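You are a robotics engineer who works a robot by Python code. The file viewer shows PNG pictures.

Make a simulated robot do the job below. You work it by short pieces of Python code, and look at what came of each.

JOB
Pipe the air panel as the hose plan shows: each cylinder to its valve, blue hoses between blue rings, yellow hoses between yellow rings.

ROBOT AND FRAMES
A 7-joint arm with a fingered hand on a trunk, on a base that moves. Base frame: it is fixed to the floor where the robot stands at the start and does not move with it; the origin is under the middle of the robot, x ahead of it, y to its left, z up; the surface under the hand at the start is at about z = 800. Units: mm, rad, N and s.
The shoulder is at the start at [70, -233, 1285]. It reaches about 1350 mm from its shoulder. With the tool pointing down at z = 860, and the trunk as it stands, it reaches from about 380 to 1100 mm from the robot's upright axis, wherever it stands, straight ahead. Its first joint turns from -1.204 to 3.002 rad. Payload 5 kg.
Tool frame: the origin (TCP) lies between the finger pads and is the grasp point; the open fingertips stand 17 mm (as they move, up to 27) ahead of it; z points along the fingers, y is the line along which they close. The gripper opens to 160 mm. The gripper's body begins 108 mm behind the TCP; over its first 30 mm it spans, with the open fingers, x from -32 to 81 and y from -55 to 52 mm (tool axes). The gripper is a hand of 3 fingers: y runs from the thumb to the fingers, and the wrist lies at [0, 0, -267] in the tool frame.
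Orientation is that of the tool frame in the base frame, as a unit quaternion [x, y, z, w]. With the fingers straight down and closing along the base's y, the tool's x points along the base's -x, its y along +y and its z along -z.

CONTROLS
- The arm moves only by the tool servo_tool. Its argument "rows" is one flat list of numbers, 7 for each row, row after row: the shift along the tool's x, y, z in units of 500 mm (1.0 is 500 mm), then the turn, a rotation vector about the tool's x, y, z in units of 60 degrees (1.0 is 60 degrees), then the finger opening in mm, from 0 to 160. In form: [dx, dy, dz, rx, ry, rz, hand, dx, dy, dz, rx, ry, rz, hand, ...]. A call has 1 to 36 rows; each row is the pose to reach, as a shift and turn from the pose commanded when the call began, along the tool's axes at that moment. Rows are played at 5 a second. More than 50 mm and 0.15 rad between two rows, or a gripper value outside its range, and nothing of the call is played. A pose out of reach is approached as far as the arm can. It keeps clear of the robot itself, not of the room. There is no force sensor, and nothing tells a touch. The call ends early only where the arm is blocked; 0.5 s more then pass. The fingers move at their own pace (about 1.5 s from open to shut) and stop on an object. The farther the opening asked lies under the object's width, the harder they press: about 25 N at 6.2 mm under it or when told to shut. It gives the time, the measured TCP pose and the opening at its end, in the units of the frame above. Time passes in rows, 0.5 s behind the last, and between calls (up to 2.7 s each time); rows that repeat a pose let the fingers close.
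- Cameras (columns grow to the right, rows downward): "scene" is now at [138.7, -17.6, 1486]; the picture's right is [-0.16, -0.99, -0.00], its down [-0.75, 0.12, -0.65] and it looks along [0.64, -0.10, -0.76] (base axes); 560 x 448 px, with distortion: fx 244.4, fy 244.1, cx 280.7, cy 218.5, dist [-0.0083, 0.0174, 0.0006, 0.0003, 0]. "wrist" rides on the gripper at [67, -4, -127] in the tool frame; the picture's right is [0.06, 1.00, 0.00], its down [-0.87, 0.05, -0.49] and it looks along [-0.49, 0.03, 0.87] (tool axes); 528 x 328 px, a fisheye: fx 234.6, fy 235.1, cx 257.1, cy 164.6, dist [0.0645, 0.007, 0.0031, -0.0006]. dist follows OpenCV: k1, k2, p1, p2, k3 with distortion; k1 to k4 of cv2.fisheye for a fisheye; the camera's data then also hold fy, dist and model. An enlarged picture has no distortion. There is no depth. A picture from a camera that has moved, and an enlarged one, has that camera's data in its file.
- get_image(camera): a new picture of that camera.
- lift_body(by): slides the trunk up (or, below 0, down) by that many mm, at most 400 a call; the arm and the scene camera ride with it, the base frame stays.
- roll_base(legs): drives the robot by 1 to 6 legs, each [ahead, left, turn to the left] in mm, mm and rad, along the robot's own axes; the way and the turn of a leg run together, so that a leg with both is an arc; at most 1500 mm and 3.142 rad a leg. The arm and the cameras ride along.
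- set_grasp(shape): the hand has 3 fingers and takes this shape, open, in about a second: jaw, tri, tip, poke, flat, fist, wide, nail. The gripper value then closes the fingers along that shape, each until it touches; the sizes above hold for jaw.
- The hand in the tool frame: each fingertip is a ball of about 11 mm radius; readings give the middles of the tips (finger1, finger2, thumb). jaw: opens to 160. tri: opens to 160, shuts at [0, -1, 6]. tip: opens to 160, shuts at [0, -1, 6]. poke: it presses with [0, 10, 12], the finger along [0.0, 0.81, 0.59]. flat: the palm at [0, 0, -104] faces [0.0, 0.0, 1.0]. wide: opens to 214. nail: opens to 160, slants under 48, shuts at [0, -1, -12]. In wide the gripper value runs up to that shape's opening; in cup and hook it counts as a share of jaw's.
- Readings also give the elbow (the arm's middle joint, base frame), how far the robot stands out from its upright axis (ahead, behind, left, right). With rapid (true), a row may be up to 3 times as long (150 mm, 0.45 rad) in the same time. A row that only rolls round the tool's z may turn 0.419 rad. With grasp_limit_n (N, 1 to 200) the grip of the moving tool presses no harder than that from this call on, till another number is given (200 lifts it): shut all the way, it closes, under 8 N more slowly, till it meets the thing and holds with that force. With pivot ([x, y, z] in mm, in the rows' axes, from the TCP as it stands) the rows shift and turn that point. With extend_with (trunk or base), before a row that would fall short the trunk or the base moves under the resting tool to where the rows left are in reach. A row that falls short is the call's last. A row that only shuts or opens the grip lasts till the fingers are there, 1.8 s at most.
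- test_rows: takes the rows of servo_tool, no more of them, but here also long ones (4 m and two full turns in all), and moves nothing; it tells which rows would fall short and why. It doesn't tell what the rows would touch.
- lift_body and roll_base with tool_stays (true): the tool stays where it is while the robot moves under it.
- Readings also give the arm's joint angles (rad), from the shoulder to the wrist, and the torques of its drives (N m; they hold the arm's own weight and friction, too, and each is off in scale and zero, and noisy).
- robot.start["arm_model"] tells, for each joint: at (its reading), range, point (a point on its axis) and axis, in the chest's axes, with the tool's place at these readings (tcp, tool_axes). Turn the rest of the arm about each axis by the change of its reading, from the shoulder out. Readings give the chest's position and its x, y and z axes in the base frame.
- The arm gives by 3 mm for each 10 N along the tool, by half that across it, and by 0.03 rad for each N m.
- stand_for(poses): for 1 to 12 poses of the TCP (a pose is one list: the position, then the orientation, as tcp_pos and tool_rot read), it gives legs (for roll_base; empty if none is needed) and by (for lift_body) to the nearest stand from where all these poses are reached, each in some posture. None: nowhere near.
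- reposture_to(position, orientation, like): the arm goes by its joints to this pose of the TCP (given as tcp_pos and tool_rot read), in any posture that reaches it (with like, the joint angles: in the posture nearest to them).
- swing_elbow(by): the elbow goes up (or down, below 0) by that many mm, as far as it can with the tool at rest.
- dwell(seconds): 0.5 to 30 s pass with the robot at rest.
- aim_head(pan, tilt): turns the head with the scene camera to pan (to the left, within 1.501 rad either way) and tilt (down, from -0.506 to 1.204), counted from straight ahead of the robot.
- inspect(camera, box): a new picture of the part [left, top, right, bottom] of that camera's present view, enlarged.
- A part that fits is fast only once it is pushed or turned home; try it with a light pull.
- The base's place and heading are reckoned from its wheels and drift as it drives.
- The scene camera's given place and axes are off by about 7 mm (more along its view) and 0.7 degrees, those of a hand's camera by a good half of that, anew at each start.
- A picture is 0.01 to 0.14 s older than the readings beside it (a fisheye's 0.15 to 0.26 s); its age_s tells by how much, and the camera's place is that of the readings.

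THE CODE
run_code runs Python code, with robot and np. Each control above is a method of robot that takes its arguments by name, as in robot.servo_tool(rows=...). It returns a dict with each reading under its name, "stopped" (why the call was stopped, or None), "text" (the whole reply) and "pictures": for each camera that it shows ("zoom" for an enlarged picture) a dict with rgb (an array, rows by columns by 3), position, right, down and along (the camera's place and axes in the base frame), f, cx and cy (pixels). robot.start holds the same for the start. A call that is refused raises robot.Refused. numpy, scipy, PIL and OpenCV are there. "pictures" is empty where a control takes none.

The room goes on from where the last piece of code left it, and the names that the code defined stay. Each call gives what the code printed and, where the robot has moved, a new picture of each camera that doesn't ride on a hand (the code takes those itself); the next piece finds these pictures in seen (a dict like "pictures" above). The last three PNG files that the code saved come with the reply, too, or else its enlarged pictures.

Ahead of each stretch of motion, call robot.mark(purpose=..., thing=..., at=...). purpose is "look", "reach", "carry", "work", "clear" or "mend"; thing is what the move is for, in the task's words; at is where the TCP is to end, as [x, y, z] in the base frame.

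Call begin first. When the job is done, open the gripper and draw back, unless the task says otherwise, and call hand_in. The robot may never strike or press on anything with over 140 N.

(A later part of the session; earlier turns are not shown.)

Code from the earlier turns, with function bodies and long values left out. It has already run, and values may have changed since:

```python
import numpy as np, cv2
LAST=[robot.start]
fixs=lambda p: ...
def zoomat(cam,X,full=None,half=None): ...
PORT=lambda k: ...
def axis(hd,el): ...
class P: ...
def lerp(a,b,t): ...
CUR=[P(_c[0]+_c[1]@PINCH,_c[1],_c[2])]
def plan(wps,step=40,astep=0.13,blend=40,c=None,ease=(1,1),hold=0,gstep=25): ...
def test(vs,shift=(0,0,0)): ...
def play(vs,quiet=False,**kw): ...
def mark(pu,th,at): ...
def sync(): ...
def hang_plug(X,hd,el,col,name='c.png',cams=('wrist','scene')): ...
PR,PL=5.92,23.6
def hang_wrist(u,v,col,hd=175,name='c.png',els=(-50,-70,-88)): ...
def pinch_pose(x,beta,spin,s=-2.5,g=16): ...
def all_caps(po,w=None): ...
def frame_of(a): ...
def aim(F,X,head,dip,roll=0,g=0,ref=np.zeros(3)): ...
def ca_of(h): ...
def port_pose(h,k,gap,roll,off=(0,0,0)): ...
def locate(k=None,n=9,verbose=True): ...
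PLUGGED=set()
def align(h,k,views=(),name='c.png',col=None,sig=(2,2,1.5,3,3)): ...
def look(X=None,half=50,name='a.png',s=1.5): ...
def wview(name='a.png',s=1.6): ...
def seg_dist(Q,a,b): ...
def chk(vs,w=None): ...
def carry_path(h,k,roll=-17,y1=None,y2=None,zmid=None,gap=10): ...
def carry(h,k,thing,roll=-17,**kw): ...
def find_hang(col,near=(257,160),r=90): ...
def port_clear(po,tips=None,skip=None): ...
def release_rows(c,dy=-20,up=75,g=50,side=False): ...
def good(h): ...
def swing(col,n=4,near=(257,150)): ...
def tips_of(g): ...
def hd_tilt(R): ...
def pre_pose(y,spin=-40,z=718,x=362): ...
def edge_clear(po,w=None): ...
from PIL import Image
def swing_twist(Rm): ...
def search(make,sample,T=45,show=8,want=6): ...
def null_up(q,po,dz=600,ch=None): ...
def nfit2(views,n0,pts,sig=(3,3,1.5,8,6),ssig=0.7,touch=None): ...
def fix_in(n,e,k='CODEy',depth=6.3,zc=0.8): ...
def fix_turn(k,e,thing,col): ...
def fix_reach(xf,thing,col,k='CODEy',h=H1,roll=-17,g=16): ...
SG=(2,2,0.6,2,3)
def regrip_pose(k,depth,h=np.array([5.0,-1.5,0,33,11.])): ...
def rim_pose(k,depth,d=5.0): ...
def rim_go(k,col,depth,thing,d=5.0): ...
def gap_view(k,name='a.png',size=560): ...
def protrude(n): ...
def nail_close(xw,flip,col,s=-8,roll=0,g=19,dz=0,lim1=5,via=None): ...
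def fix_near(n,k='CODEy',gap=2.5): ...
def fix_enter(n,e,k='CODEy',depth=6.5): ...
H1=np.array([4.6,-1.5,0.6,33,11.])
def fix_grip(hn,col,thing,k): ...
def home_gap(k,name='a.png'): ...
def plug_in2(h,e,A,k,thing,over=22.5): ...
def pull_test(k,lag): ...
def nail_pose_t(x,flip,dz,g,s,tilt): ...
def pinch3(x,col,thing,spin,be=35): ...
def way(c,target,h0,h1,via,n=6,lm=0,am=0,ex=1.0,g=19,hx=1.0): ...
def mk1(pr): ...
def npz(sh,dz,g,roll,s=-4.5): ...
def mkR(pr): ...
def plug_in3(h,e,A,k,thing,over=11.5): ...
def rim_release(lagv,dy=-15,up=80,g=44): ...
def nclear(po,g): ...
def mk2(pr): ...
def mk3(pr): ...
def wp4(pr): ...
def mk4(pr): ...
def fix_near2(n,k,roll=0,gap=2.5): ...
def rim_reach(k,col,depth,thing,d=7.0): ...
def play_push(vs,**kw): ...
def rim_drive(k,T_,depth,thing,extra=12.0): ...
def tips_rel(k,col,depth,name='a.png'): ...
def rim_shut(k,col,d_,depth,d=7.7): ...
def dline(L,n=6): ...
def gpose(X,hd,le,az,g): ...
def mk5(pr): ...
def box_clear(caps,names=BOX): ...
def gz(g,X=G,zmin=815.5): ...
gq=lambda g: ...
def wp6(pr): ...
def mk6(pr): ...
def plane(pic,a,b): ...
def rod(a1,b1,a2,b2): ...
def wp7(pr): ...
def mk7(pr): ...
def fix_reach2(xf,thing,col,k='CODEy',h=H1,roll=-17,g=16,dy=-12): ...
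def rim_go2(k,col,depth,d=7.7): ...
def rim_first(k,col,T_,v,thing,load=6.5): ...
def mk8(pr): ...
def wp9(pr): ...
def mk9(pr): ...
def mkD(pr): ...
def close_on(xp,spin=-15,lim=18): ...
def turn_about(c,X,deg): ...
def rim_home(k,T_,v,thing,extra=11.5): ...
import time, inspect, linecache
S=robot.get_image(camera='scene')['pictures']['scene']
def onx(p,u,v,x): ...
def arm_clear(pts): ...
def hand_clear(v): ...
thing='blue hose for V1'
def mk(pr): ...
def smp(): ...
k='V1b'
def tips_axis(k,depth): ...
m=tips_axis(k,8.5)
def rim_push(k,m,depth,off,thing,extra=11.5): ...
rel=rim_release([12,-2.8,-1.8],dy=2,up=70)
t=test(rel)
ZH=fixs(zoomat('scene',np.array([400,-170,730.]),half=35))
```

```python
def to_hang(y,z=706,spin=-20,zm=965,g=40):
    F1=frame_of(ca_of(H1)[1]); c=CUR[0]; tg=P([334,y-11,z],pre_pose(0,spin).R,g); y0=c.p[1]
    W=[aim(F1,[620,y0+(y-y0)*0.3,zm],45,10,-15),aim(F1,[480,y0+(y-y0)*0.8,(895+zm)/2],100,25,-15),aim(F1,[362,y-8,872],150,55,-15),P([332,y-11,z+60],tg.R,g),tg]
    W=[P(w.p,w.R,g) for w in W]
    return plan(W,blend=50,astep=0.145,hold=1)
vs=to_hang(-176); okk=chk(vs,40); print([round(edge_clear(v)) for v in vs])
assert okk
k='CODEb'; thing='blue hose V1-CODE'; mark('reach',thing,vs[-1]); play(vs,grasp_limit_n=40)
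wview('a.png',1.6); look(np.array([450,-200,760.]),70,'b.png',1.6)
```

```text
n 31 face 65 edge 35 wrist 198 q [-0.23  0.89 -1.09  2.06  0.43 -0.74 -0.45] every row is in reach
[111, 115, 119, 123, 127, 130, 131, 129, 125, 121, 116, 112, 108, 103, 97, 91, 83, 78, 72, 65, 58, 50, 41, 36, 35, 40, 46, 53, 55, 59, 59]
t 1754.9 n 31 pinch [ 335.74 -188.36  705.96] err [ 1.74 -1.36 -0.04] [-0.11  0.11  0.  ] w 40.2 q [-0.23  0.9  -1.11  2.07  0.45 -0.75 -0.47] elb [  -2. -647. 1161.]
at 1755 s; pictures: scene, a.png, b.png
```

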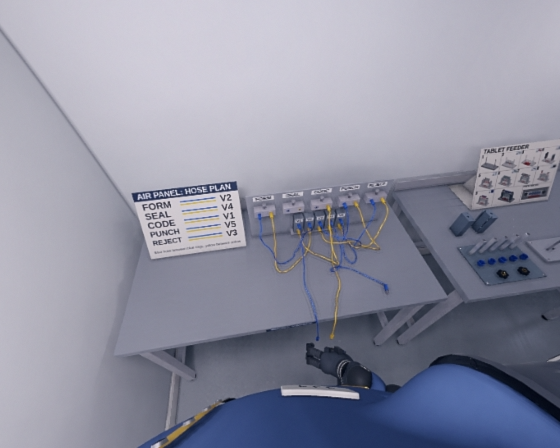

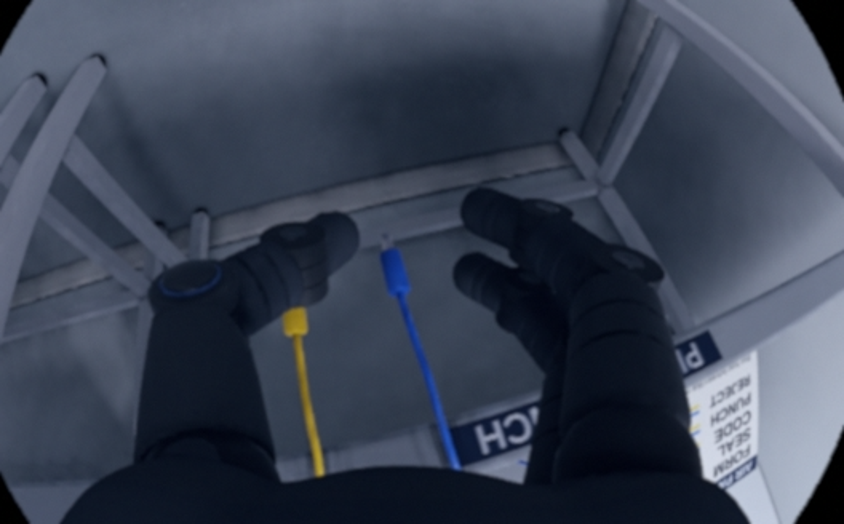

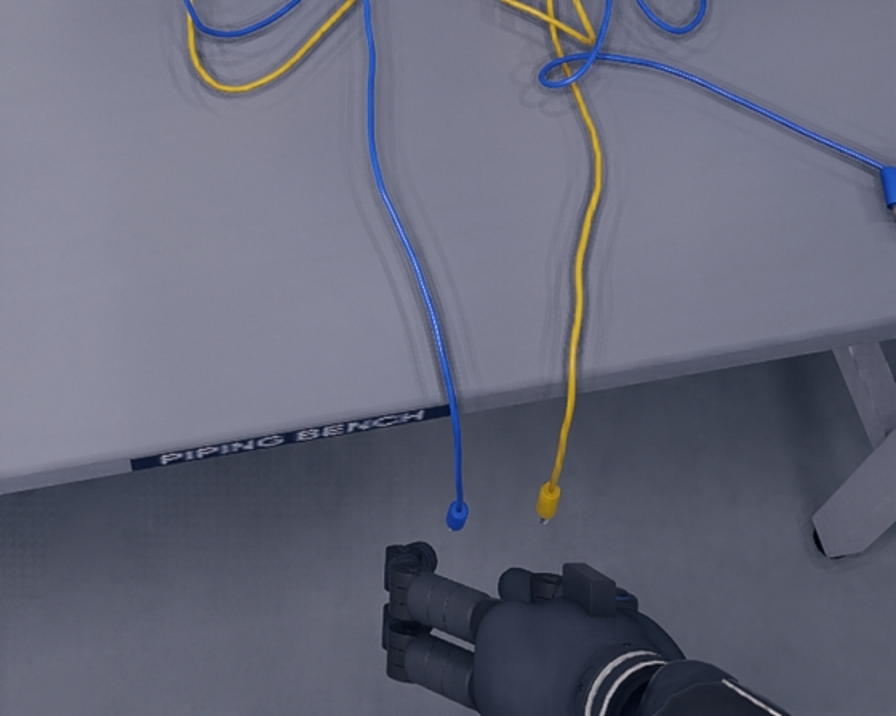

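```python
print(swing('b',near=(247,170)))
x=find_hang('b',(247,170)); print(x)
xY,_=hang_plug(np.array([390,-245,715.]),175,-80,'y',name='c.png'); print(xY)
Q=xY[:3]-axis(*xY[3:5])*np.linspace(-26,70,12)[:,None]
for sp in(-40,-30,-20,-10,0):
    gp=pinch_pose(x,35,sp,s=-5,g=20); print(sp,np.round(hd_tilt(gp.R)),round(edge_clear(gp,30)),round(min((seg_dist(Q,a,b)-r-4).min() for a,b,r in all_caps(gp,30))),test(plan([gp.mv(-gp.R[:,2]*16,g=40),gp],step=16))[:110])
```

```text
plug px [(np.int64(248), np.int64(175)), (np.int64(248), np.int64(175)), (np.int64(248), np.int64(176)), (np.int64(248), np.int64(175))]
1
plug [ 380.72 -194.47  690.53    6.58  -85.31] [ 0.08  0.01 -1.  ] [53] 1.03 sd [0.52 0.03 0.28 2.02 0.99]
tri [ 381.75 -194.39  690.39] [0. 0.] plug [ 381.81 -194.41  689.99   17.11  -89.24] [52, 54] 0.95 sd [ 0.06  0.02  0.05 12.13  0.31]
[ 381.26 -194.44  690.26    7.42  -86.69]
tri [ 378.17 -249.74  706.48] [0.5 0.5] plug [ 378.61 -250.38  699.57  162.64  -80.3 ] [24, 53] 1.08 sd [0.07 0.04 0.07 1.46 0.45]
[ 378.61 -250.38  699.57  162.64  -80.3 ]
-40 [185. -33.  16.] 34 -16 every row is in reach
-30 [175. -33.  17.] 29 -7 every row is in reach
-20 [165. -33.  17.] 25 -1 every row is in reach
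-10 [154. -33.  18.] 18 3 every row is in reach
0 [144. -32.  18.] 12 9 every row is in reach
at 1755 s; pictures: scene, b.png, c.png
```

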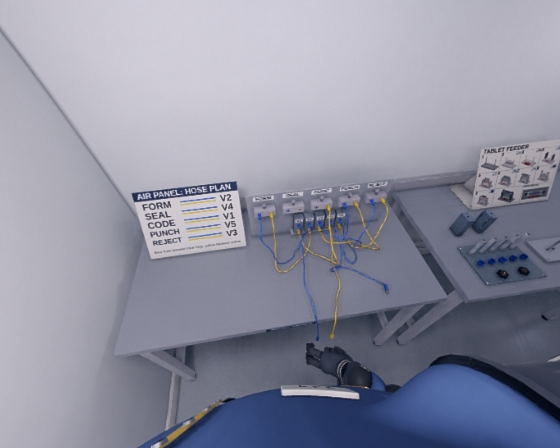

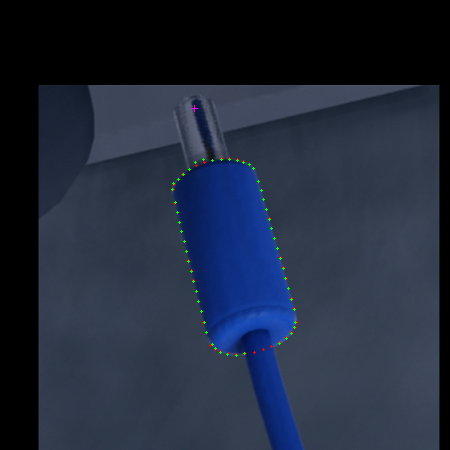

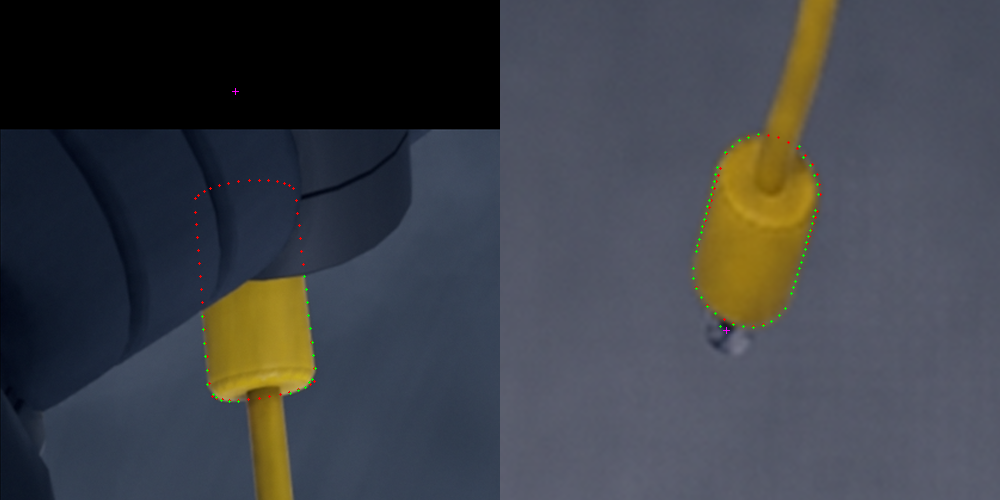

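```python
h=pinch3(x,'b',thing,-9); print(good(h),LAST[0]['fingertips']); wview('b.png',1.4)
```

```text
n 8 face 391 edge 18 wrist 174 q [-0.23  0.81 -1.07  2.01  0.63 -0.75 -0.5 ] every row is in reach
t 1757.0 n 8 pinch [ 384.27 -198.79  703.42] err [ 1.01 -1.52 -0.41] [ 0.11 -0.11  0.03] w 19.0 q [-0.23  0.81 -1.08  2.01  0.65 -0.74 -0.5 ] elb [  -5. -618. 1126.] 
beta 33.9 skew 1.0 centre from pinch (ahead,left,up) [ 4.99 -2.26  0.81] n [50] rms 0.95 sd [0.45 0.03 0.26 1.95 0.91]
t 1760.7 n 6 pinch [ 384.83 -196.65  703.41] err [ 2.62 -1.36 -0.37] [0.11 0.03 0.13] w 1.7 q [-0.23  0.81 -1.09  2.01  0.65 -0.74 -0.51] elb [  -8. -615. 1126.] 
h [ 3.45 -2.37 -0.49 36.59 10.58  0.    0.  ] sd [0.68 0.26 1.25 2.57 0.69] n [32] rms 0.28 tip [ 20.92 -11.02  29.19]
True [[15.0, 13.7, 6.8], [-15.9, 2.3, 2.0], [0.2, -9.8, 4.2]]
at 1762 s; pictures: scene, a.png, b.png
```

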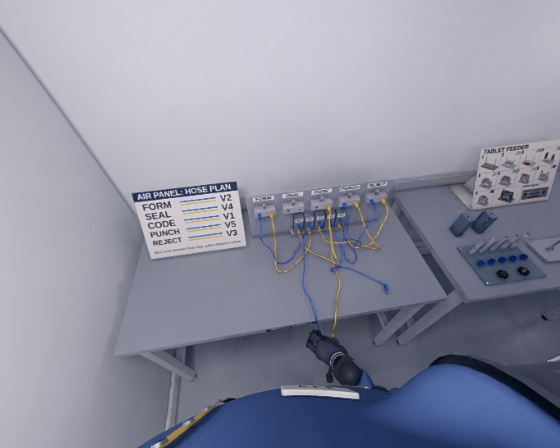

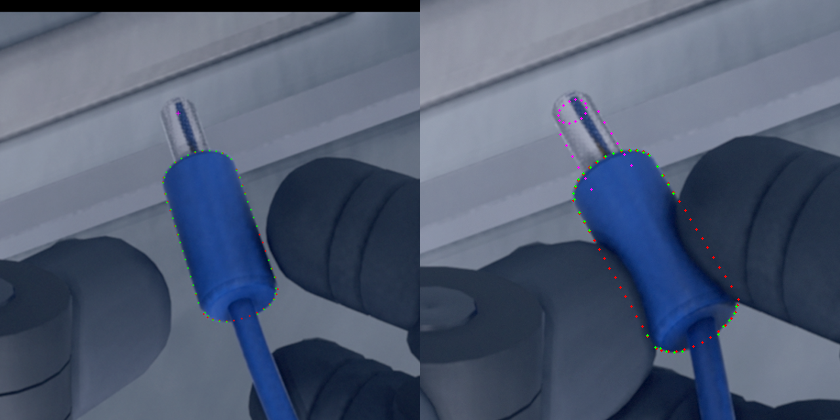

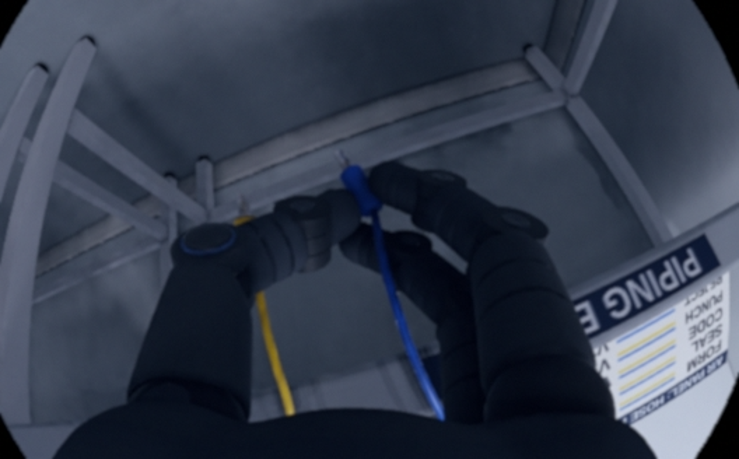

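```python
vs=carry_path(h,k,-17,y1=-190,y2=-235,zmid=1010); print([port_clear(v) for v in vs if port_clear(v)],port_clear(port_pose(h,k,-9,-17)))
h,e,A=carry(h,k,thing,roll=-17,y1=-190,y2=-235,zmid=1010)
wview('b.png',1.6)
```

```text
[] {}
after: every row is in reach
n 32 face 24 edge 20 wrist 188 q [ 0.04  0.25 -0.49  1.99  1.05 -0.94  1.55] every row is in reach
t 1769.5 n 32 pinch [ 761.07 -267.5   982.7 ] err [ 2.08 -0.64 -0.41] [-0.16  0.07  0.22] w 0.7 q [ 0.08  0.34 -0.6   2.    1.14 -0.98  1.59] elb [ 146. -396. 1002.] 
wrist clearance 201
h [ 3.72 -3.2  -0.78 37.35 10.83 -0.    0.  ] sd [0.54 0.27 1.01 2.19 1.2 ] n [28] rms 0.26 tip [ 21.48 -10.51  29.33]
rings ['CODEb', 'SEALy', 'SEALb'] hand shift [-0.25 -1.11 -1.52] turn [ 0.01  0.05 -0.07] rms 0.37
tip - hole [-8.03 -2.34 -1.67] axis [1.   0.01 0.01]
at 1770 s; pictures: scene, a.png, b.png
```

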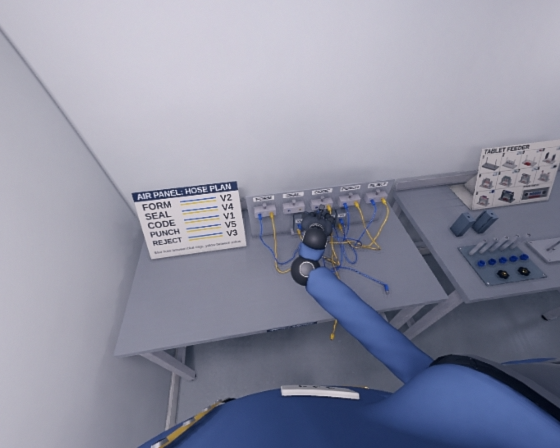

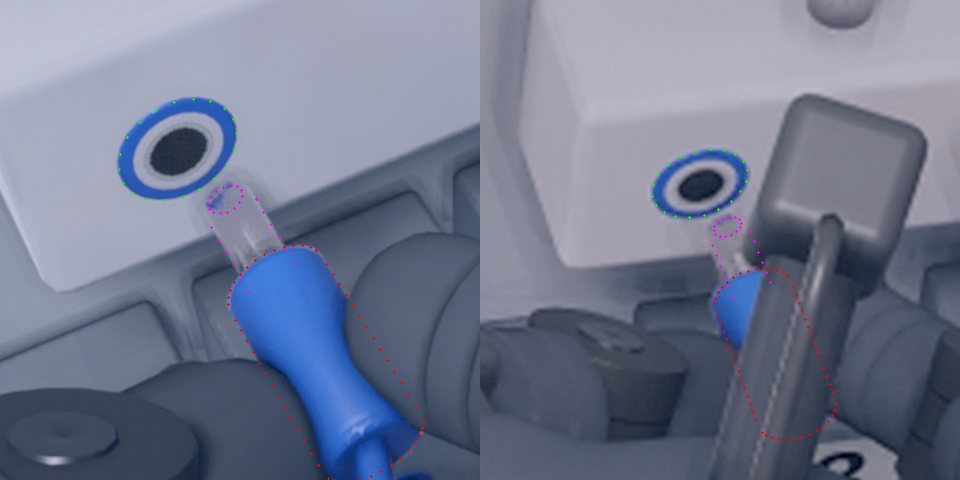

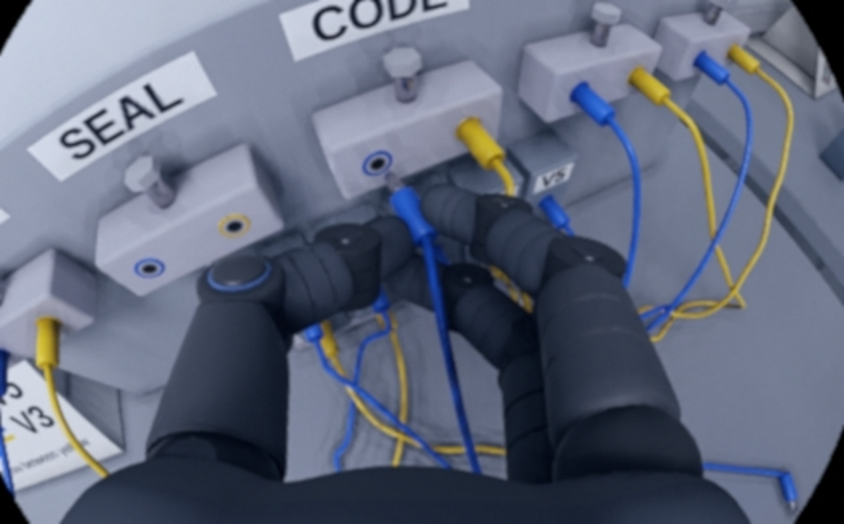

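```python
h,e,okk=plug_in3(h,e,A,k,thing,over=12.5); print(okk,e,LAST[0]['fingertips'])
```

```text
h [ 3.3  -3.4  -0.48 38.35 11.97  0.    0.  ] sd [0.38 0.2  0.61 1.61 0.75] n [29] rms 0.46 tip [ 21.61 -10.93  28.43]
rings ['SEALy', 'SEALb'] hand shift [-0.17  0.12 -0.01] turn [ 0.03  0.01 -0.01] rms 0.09
tip - hole [-3.11  1.29  2.31] axis [1.   0.04 0.02]
h [ 3.31 -3.51 -0.4  38.65 11.9   0.    0.  ] sd [0.34 0.19 0.53 1.47 0.73] n [29] rms 0.67 tip [ 21.84 -10.9   28.3 ]
rings ['CODEb', 'SEALy', 'SEALb'] hand shift [-1.31  0.04  0.03] turn [ 0.05  0.04 -0.04] rms 0.26
tip - hole [-1.44 -0.04 -1.02] axis [1.   0.04 0.02]
entered: moved [5.37 1.27 3.36] of 6.9
h [ 3.17 -3.46 -0.53 37.44 12.66 -0.   -0.  ] sd [0.34 0.19 0.55 1.56 0.71] n [28] rms 0.22 tip [ 21.03 -10.89  28.58]
rings ['SEALy', 'SEALb'] hand shift [-1.59 -1.36 -1.97] turn [-0.08  0.1   0.01] rms 0.58
tip - hole [ 3.5  -0.07 -0.48] axis [1.   0.04 0.  ]
h [ 2.43 -3.9  -0.51 37.04 12.93 -0.   -0.  ] sd [0.34 0.18 0.54 1.53 0.7 ] n [25] rms 0.66 tip [ 20.66 -10.31  28.07]
rings ['SEALb'] hand shift [-1.79 -1.08 -1.3 ] turn [-0.07  0.09  0.01] rms 0.59
tip - hole [ 8.36  0.53 -0.57] axis [ 1.    0.04 -0.01]
True [ 8.36  0.53 -0.57] [[15.5, 14.9, 7.1], [-15.0, 1.9, 3.6], [-0.4, -6.6, 3.3]]
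at 1774 s; pictures: scene, c.png, b.png
```

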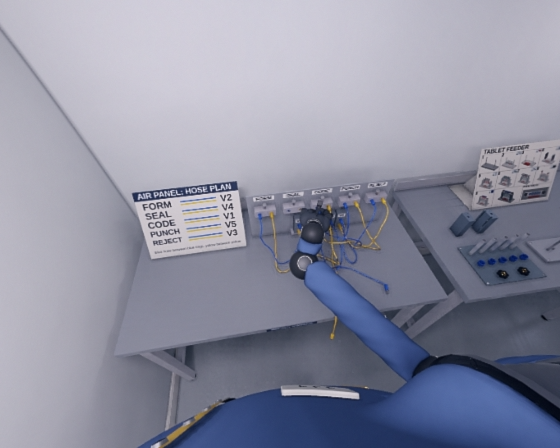

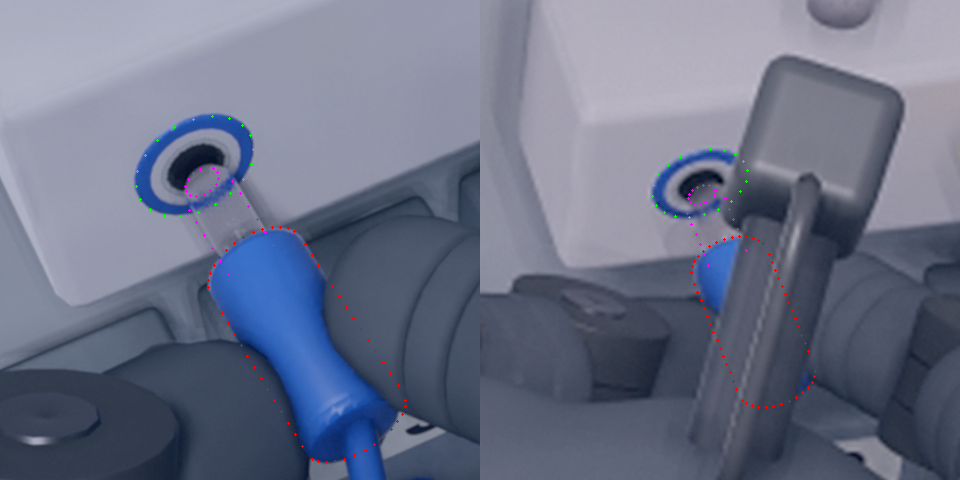

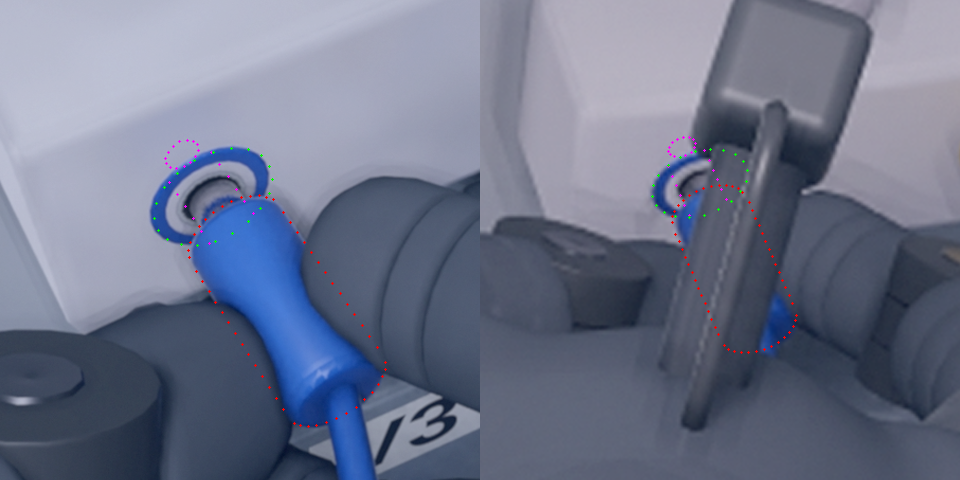

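```python
pt,Rt,_=locate(k,verbose=False); print('cmd-true',CUR[0].p-pt)
c=CUR[0]; Xp=PORT(k)+[3,0,0]+(c.p-pt); g=turn_about(c,Xp,-2.5).mv([0,0.5,0])
play([lerp(c,g,0.6),g.mv([1,0,0]),g.mv([2.5,0,0]),g.mv([2.5,0,0])],quiet=True); h,e,A=align(h,k,name='b.png',sig=SG); print(LAST[0]['fingertips'])
tg=rim_pose(k,8.8,7.7); print(port_clear(tg,tips_of(15)),port_clear(tg.mv([7,0,0]),tips_of(2)))
pt,Rt,_=locate(k,verbose=False); print('cmd-true',CUR[0].p-pt)
```

```text
cmd-true [3.63 0.49 1.06]
h [-0.24 -5.56  5.93 47.34 14.77 -0.   -0.  ] sd [0.71 0.25 1.01 4.3  1.11] n [34] rms 2.11 tip [ 26.3  -12.52  18.11]
rings ['SEALb'] hand shift [-0.31  0.11 -0.62] turn [-0.01  0.03  0.01] rms 0.19
tip - hole [ 9.47  3.76 10.77] axis [0.99 0.09 0.15]
[[15.5, 14.9, 7.1], [-15.0, 1.9, 3.6], [-0.4, -7.1, 2.4]]
{} {}
cmd-true [ 0.74  0.92 -0.07]
at 1775 s; pictures: scene, b.png
```

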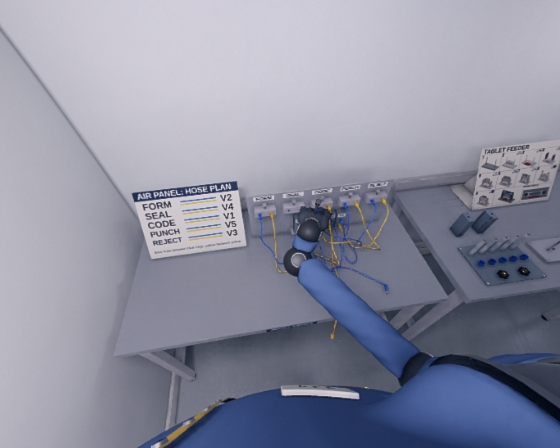

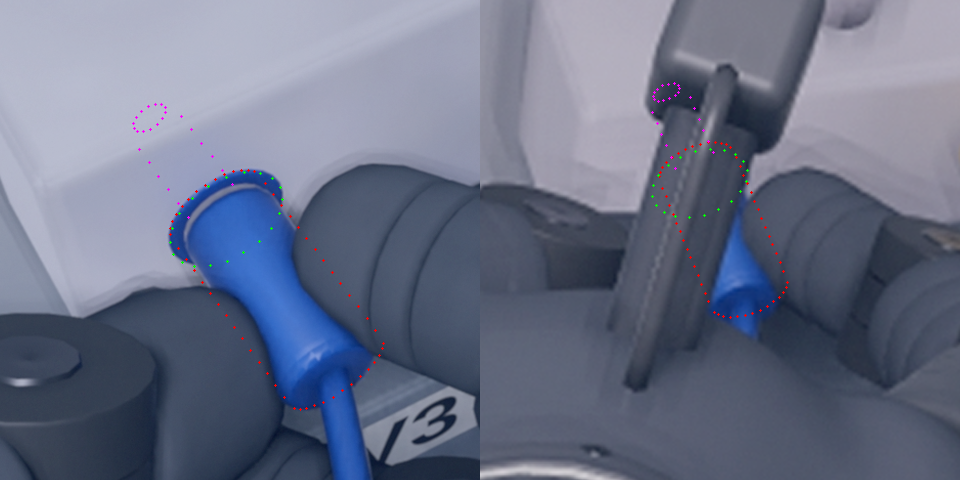

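```python
print(home_gap(k,'b.png'))
c=CUR[0]; mark('work',thing,c.mv([2,0,0]))
play_push([c.mv([d,-0.2,0],g=0) for d in(1.5,3.5,5,5)]); print(home_gap(k))
```

```text
grey [1.2, 1.1, 1.2] lag [ 0.73  0.92 -0.06]
1.2
None 1.0 [[15.5, 14.9, 7.1], [-15.1, 3.1, 3.2], [0.1, -5.1, 1.7]] err [-3.88  0.43  0.53]
grey [0.0, 0.0, 0.0] lag [ 4.04  0.31 -0.41]
0.0
at 1776 s; pictures: scene, b.png, a.png
```

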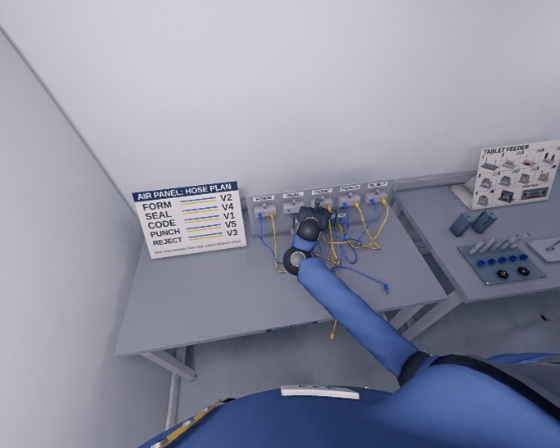

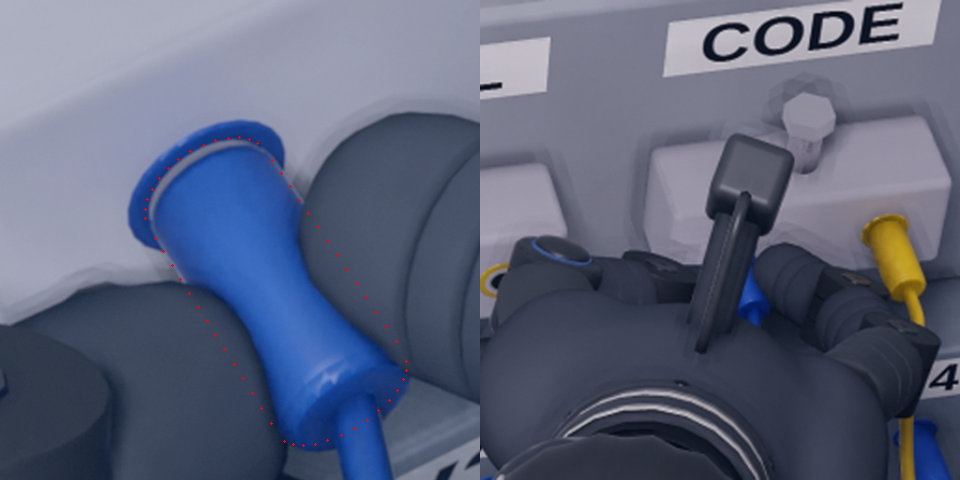

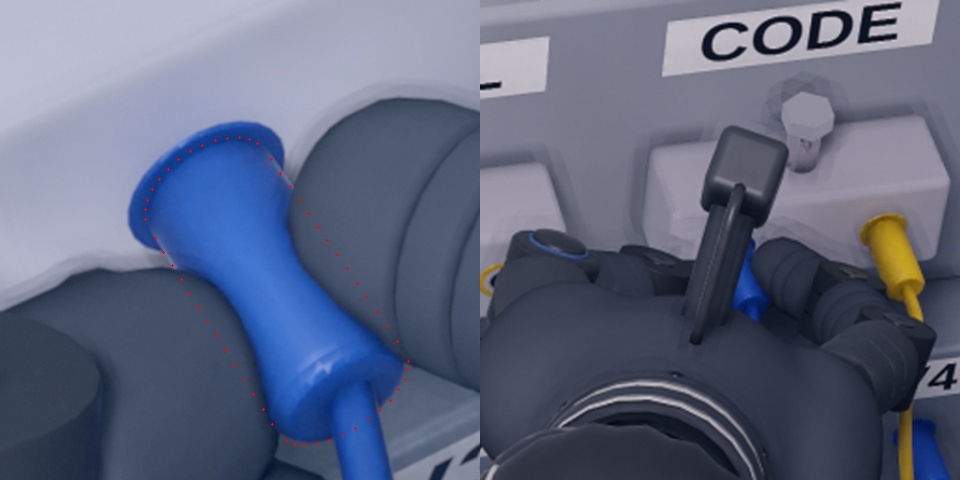

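```python
c=CUR[0]; play_push([c.mv([d,0,0],g=0) for d in(-3,-6,-8,-8)]); print(home_gap(k))
```

```text
None 0.4 [[15.5, 14.9, 7.1], [-15.3, 2.7, 2.5], [0.3, -7.2, 3.3]] err [ 3.23 -0.77  0.89]
grey [0.4, 0.3, 0.3] lag [-2.27  0.56 -0.28]
0.3
at 1777 s; pictures: scene, a.png
```

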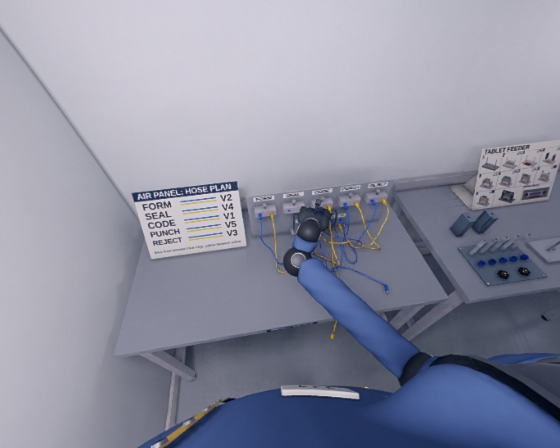

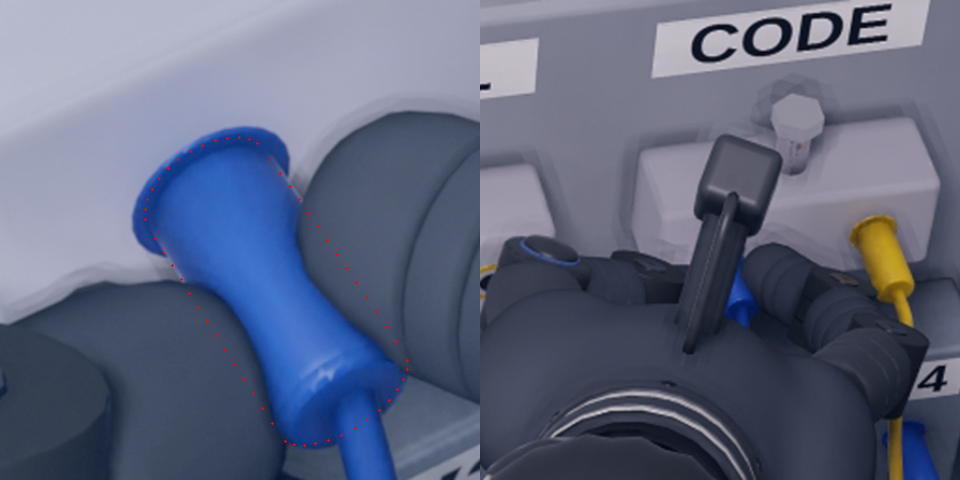

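```python
PLUGGED.add(k); c=CUR[0].mv([2.3,0,0]); rel=release_rows(c,dy=-9,up=70,g=38)
print([port_clear(v,tips_of(v.g),skip=k) for v in rel]); t=test(rel); print(t); assert t.startswith('every')
mark('clear',thing,rel[-1]); play(rel,grasp_limit_n=40); wview('b.png',1.6); print(home_gap(k))
```

```text
[{'CODEy': 14.6}, {}, {}, {}, {}, {}, {}]
every row is in reach
t 1778.7 n 7 pinch [ 739.26 -274.32 1052.57] err [ 0.83 -1.2  -0.8 ] [ 0.04  0.28 -0.  ] w 38.4 q [ 0.05  0.09 -0.39  2.13  1.27 -0.95  1.13] elb [ 131. -269.  977.] 
no rings
grey [0.4, 0.1, 0.1] lag [-0.83  1.2   0.8 ]
0.1
at 1779 s; pictures: scene, b.png, a.png
```

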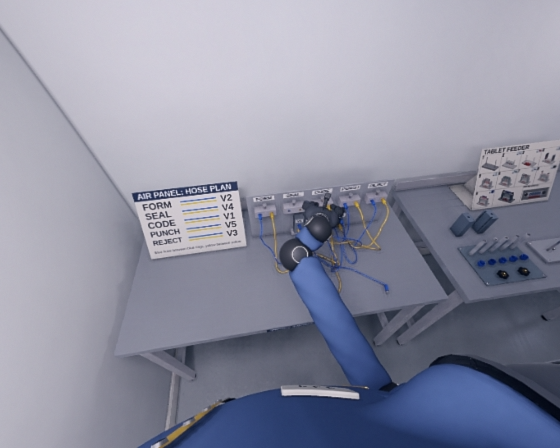

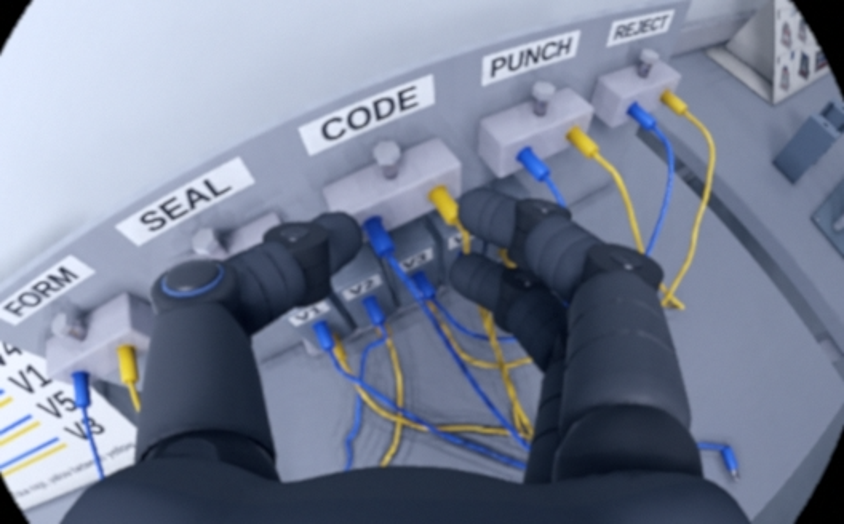

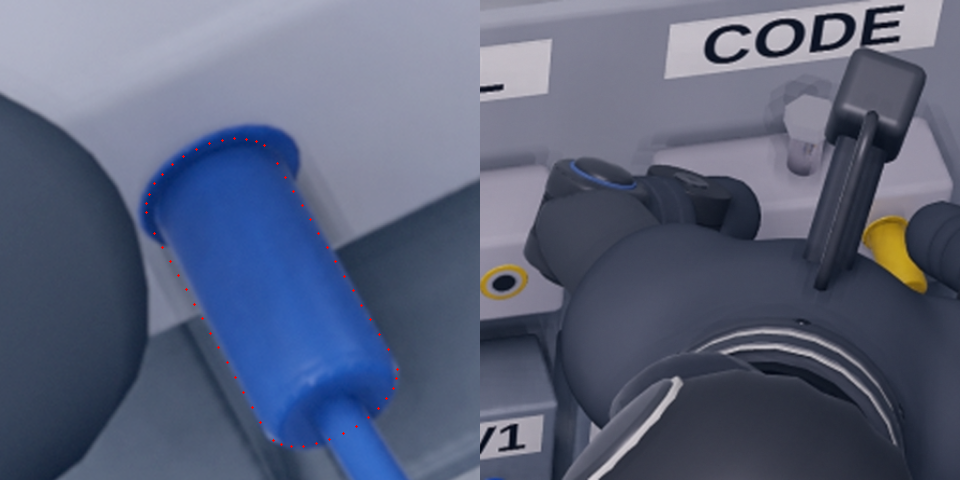

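```python
sync(); vs=to_hang(-243,z=712,zm=1030); okk=chk(vs,40); assert okk
k='SEALy'; col='y'; thing='yellow hose V4-SEAL'; mark('reach',thing,vs[-1]); play(vs,grasp_limit_n=40)
wview('a.png',1.6); look(np.array([620,-280,840.]),70,'c.png',2)
print(swing('y',near=(257,170)))
x=find_hang('y',(257,170)); print(x)
for sp in(-40,-30,-20,-10,0):
    gp=pinch_pose(x,35,sp,s=-5,g=20); print(sp,np.round(hd_tilt(gp.R)),round(edge_clear(gp,30)),test(plan([gp.mv(-gp.R[:,2]*16,g=40),gp],step=16))[:110])
```

```text
n 31 face 44 edge 36 wrist 205 q [-0.48  0.91 -0.74  2.07  0.22 -0.64 -0.44] every row is in reach
t 1786.6 n 31 pinch [ 337.02 -253.15  709.54] err [ 3.02  0.85 -2.46] [-0.1  -0.31  0.23] w 40.6 q [-0.6   0.78 -0.53  2.07  0.12 -0.64 -0.55] elb [-137. -618. 1179.] 
plug px [(np.int64(260), np.int64(175)), (np.int64(260), np.int64(175)), (np.int64(260), np.int64(175)), (np.int64(260), np.int64(175))]
0
plug [ 378.11 -249.17  699.11  128.89  -85.23] [-0.05  0.06 -1.  ] [52] 0.93 sd [ 0.37  0.05  0.19 13.57  0.78]
tri [ 378.56 -249.69  699.28] [0.7 0.7] plug [ 377.52 -249.29  699.56  -20.61  -98.78] [52, 52] 1.97 sd [0.08 0.02 0.06 1.68 0.54]
[ 377.82 -249.23  699.33  144.05  -84.04]
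-40 [183. -25.  21.] 25 every row is in reach
-30 [174. -25.  20.] 20 every row is in reach
-20 [164. -24.  19.] 17 every row is in reach
-10 [155. -24.  18.] 10 every row is in reach
0 [145. -24.  17.] 4 every row is in reach
at 1787 s; pictures: scene, a.png, c.png, b.png
```

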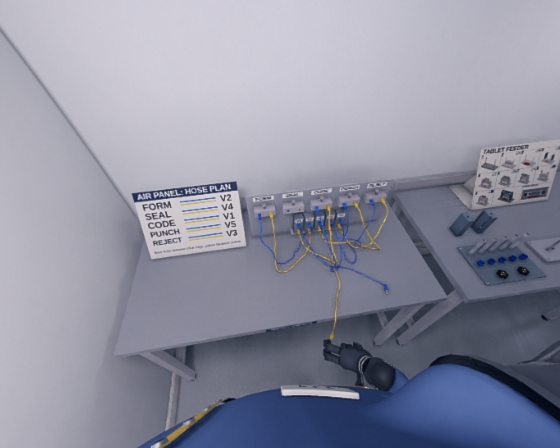

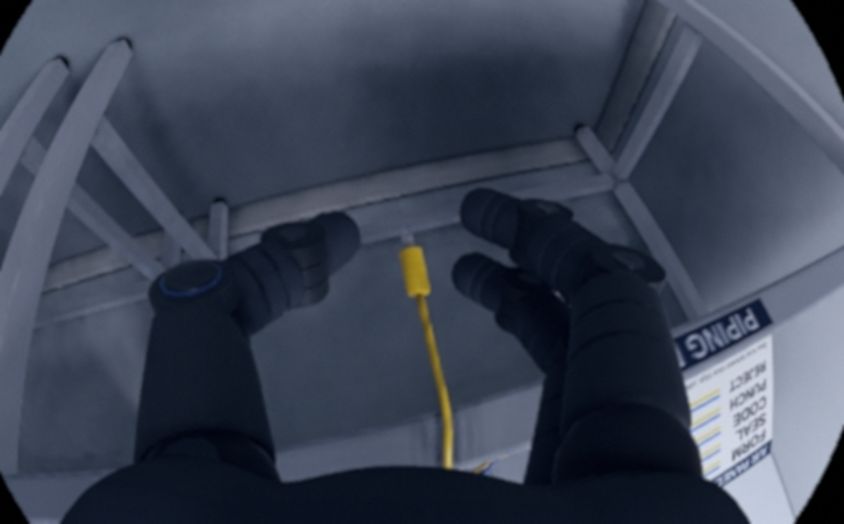

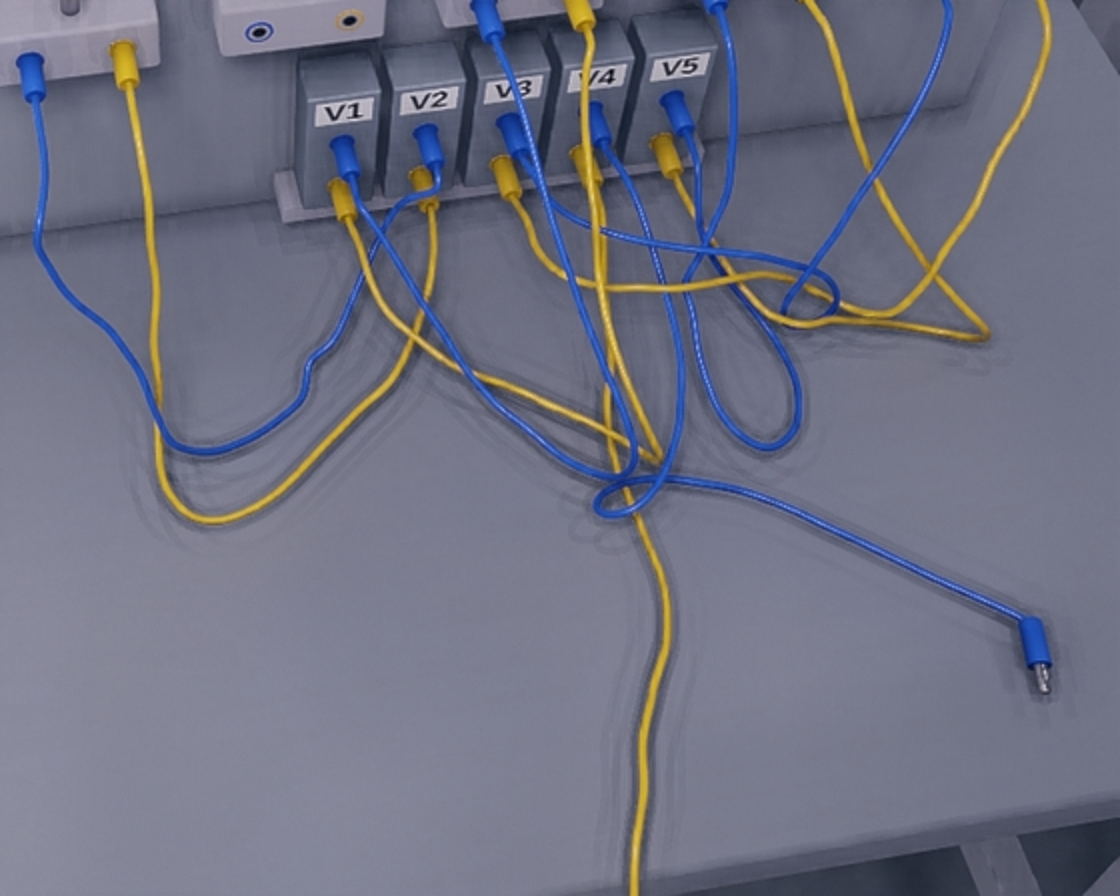

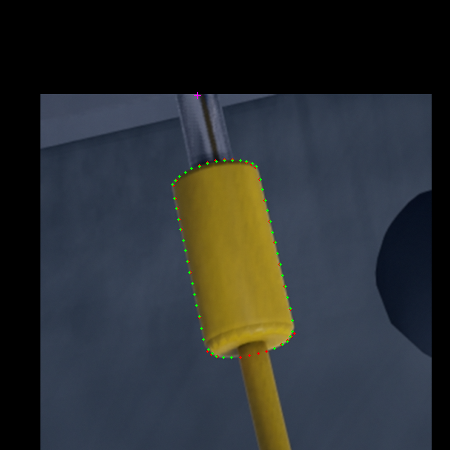

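```python
h=pinch3(x,'y',thing,-22); print(good(h),LAST[0]['fingertips']); wview('b.png',1.4)
```

```text
n 8 face 395 edge 15 wrist 157 q [-0.48  0.82 -0.5   2.03 -0.15 -0.63 -0.32] every row is in reach
t 1788.6 n 8 pinch [ 385.48 -252.77  710.75] err [ 3.23 -0.71 -1.56] [ 0.01 -0.48  0.16] w 18.1 q [-0.49  0.82 -0.5   2.04 -0.13 -0.63 -0.34] elb [ -87. -631. 1169.] 
beta 36.3 skew -1.2 centre from pinch (ahead,left,up) [ 4.73 -0.94  2.69] n [53] rms 0.99 sd [0.35 0.08 0.27 5.15 0.7 ]
t 1790.4 n 6 pinch [ 382.9  -252.75  710.91] err [ 3.14 -0.45 -1.88] [-0.14 -0.44  0.22] w 5.9 q [-0.49  0.82 -0.51  2.04 -0.12 -0.63 -0.34] elb [ -89. -634. 1170.] 
h [ 2.47 -3.25 -0.43 37.02 11.86 -0.    0.  ] sd [0.67 0.26 1.23 2.83 0.74] n [31] rms 0.31 tip [ 20.7  -10.53  28.15]
True [[14.6, 15.3, 5.8], [-14.5, 3.9, 2.1], [0.7, -8.7, 2.0]]
at 1792 s; pictures: scene, a.png, b.png
```

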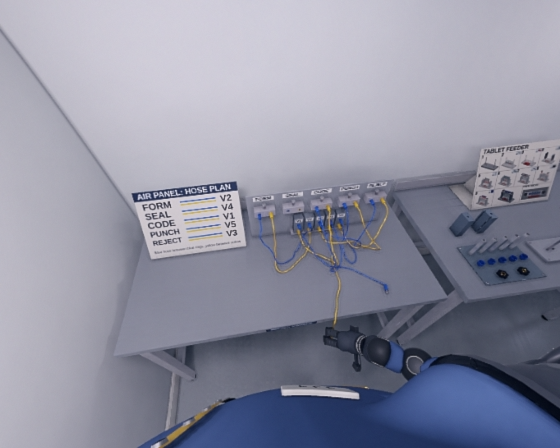

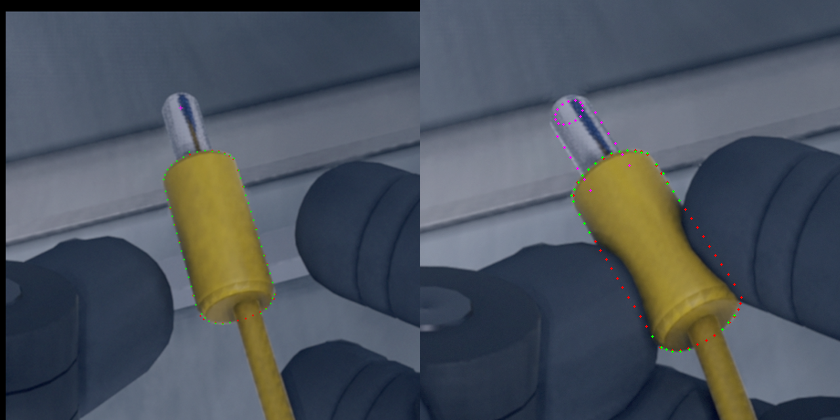

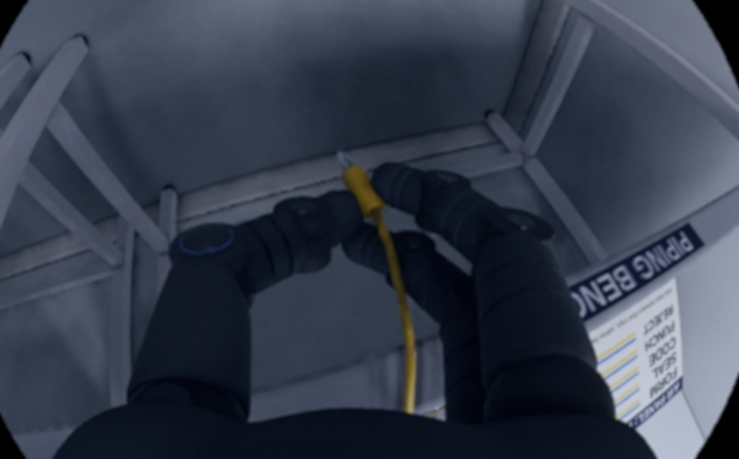

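```python
F1=frame_of(ca_of(h)[1]); c=CUR[0]; roll=-17
W=[c.mv([-22,6,52]),aim(F1,[368,-190,858],150,58,-15),aim(F1,[410,-90,872],125,42,-15),aim(F1,[505,-85,935],95,25,-15),aim(F1,[625,-140,1010],50,10,roll),port_pose(h,k,45,roll,(0,0,6)),port_pose(h,k,10,roll)]
vs=plan(W,blend=45,astep=0.14,hold=2); print(chk(vs,5)); c_,a_=ca_of(h)
rear=[v.p+v.R@(c_-a_*PL/2) for v in vs]; V4=PORT('V4y')-[PL,0,0]
print([round(np.linalg.norm(r_-V4)) for r_ in rear]); print([round(edge_clear(v,5)) for v in vs]); print([port_clear(v) for v in vs if port_clear(v)])
end=vs[-1]; print('after:',test(vs[::2]+[end.mv([32,0,0])]+release_rows(end.mv([25,0,0])))[:200])
Image.fromarray(S['rgb'][::4,::4]).save('s.png')
```

```text
n 32 face 22 edge 17 wrist 173 q [-0.02 -0.15 -0.3   1.96  0.98 -0.73  1.24] every row is in reach
True
[442, 447, 446, 444, 443, 442, 442, 442, 442, 443, 446, 442, 429, 414, 399, 385, 368, 352, 336, 322, 310, 298, 284, 269, 255, 241, 228, 214, 204, 201, 201, 201]
[17, 24, 23, 23, 23, 28, 36, 44, 46, 46, 49, 55, 67, 81, 94, 108, 121, 133, 145, 157, 170, 177, 177, 173, 170, 166, 162, 158, 154, 152, 152, 152]
[]
after: every row is in reach
at 1796 s; pictures: scene, s.png
```

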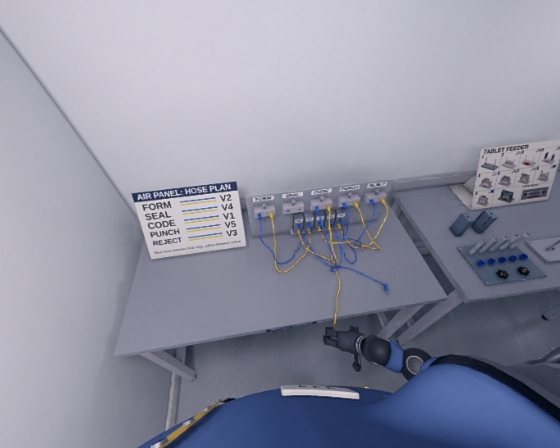

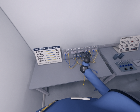

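```python
W=[c.mv([-22,6,52]),aim(F1,[366,-180,856],150,58,-15),aim(F1,[402,-62,868],125,42,-15)]
W2=[aim(F1,[505,-85,930],95,25,-15),aim(F1,[625,-140,1010],50,10,roll),port_pose(h,k,45,roll,(0,0,6)),port_pose(h,k,10,roll)]
v1=plan(W,blend=45,astep=0.14); v2=plan(W2,c=W[-1],blend=45,astep=0.14,hold=2); assert chk(v1+v2,5)
print([round(np.linalg.norm(v.p+v.R@(c_-a_*PL/2)-V4)) for v in v1])
mark('carry',thing,v2[-1]); play(v1); look(np.array([600,-260,840.]),70,'c.png',2); wview('a.png',1.4)
```

```text
n 34 face 22 edge 17 wrist 173 q [-0.03 -0.17 -0.28  1.96  0.96 -0.72  1.23] every row is in reach
[442, 447, 447, 446, 446, 446, 447, 448, 451, 457, 464, 470, 473]
t 1802.3 n 13 pinch [405.84 -62.29 868.14] err [ 3.84 -0.29  0.14] [ 0.06 -0.32  0.13] w 5.7 q [ 0.24  0.73 -0.89  2.26 -1.25 -0.86  2.27] elb [ 195. -585. 1113.]
at 1803 s; pictures: scene, c.png, a.png
```

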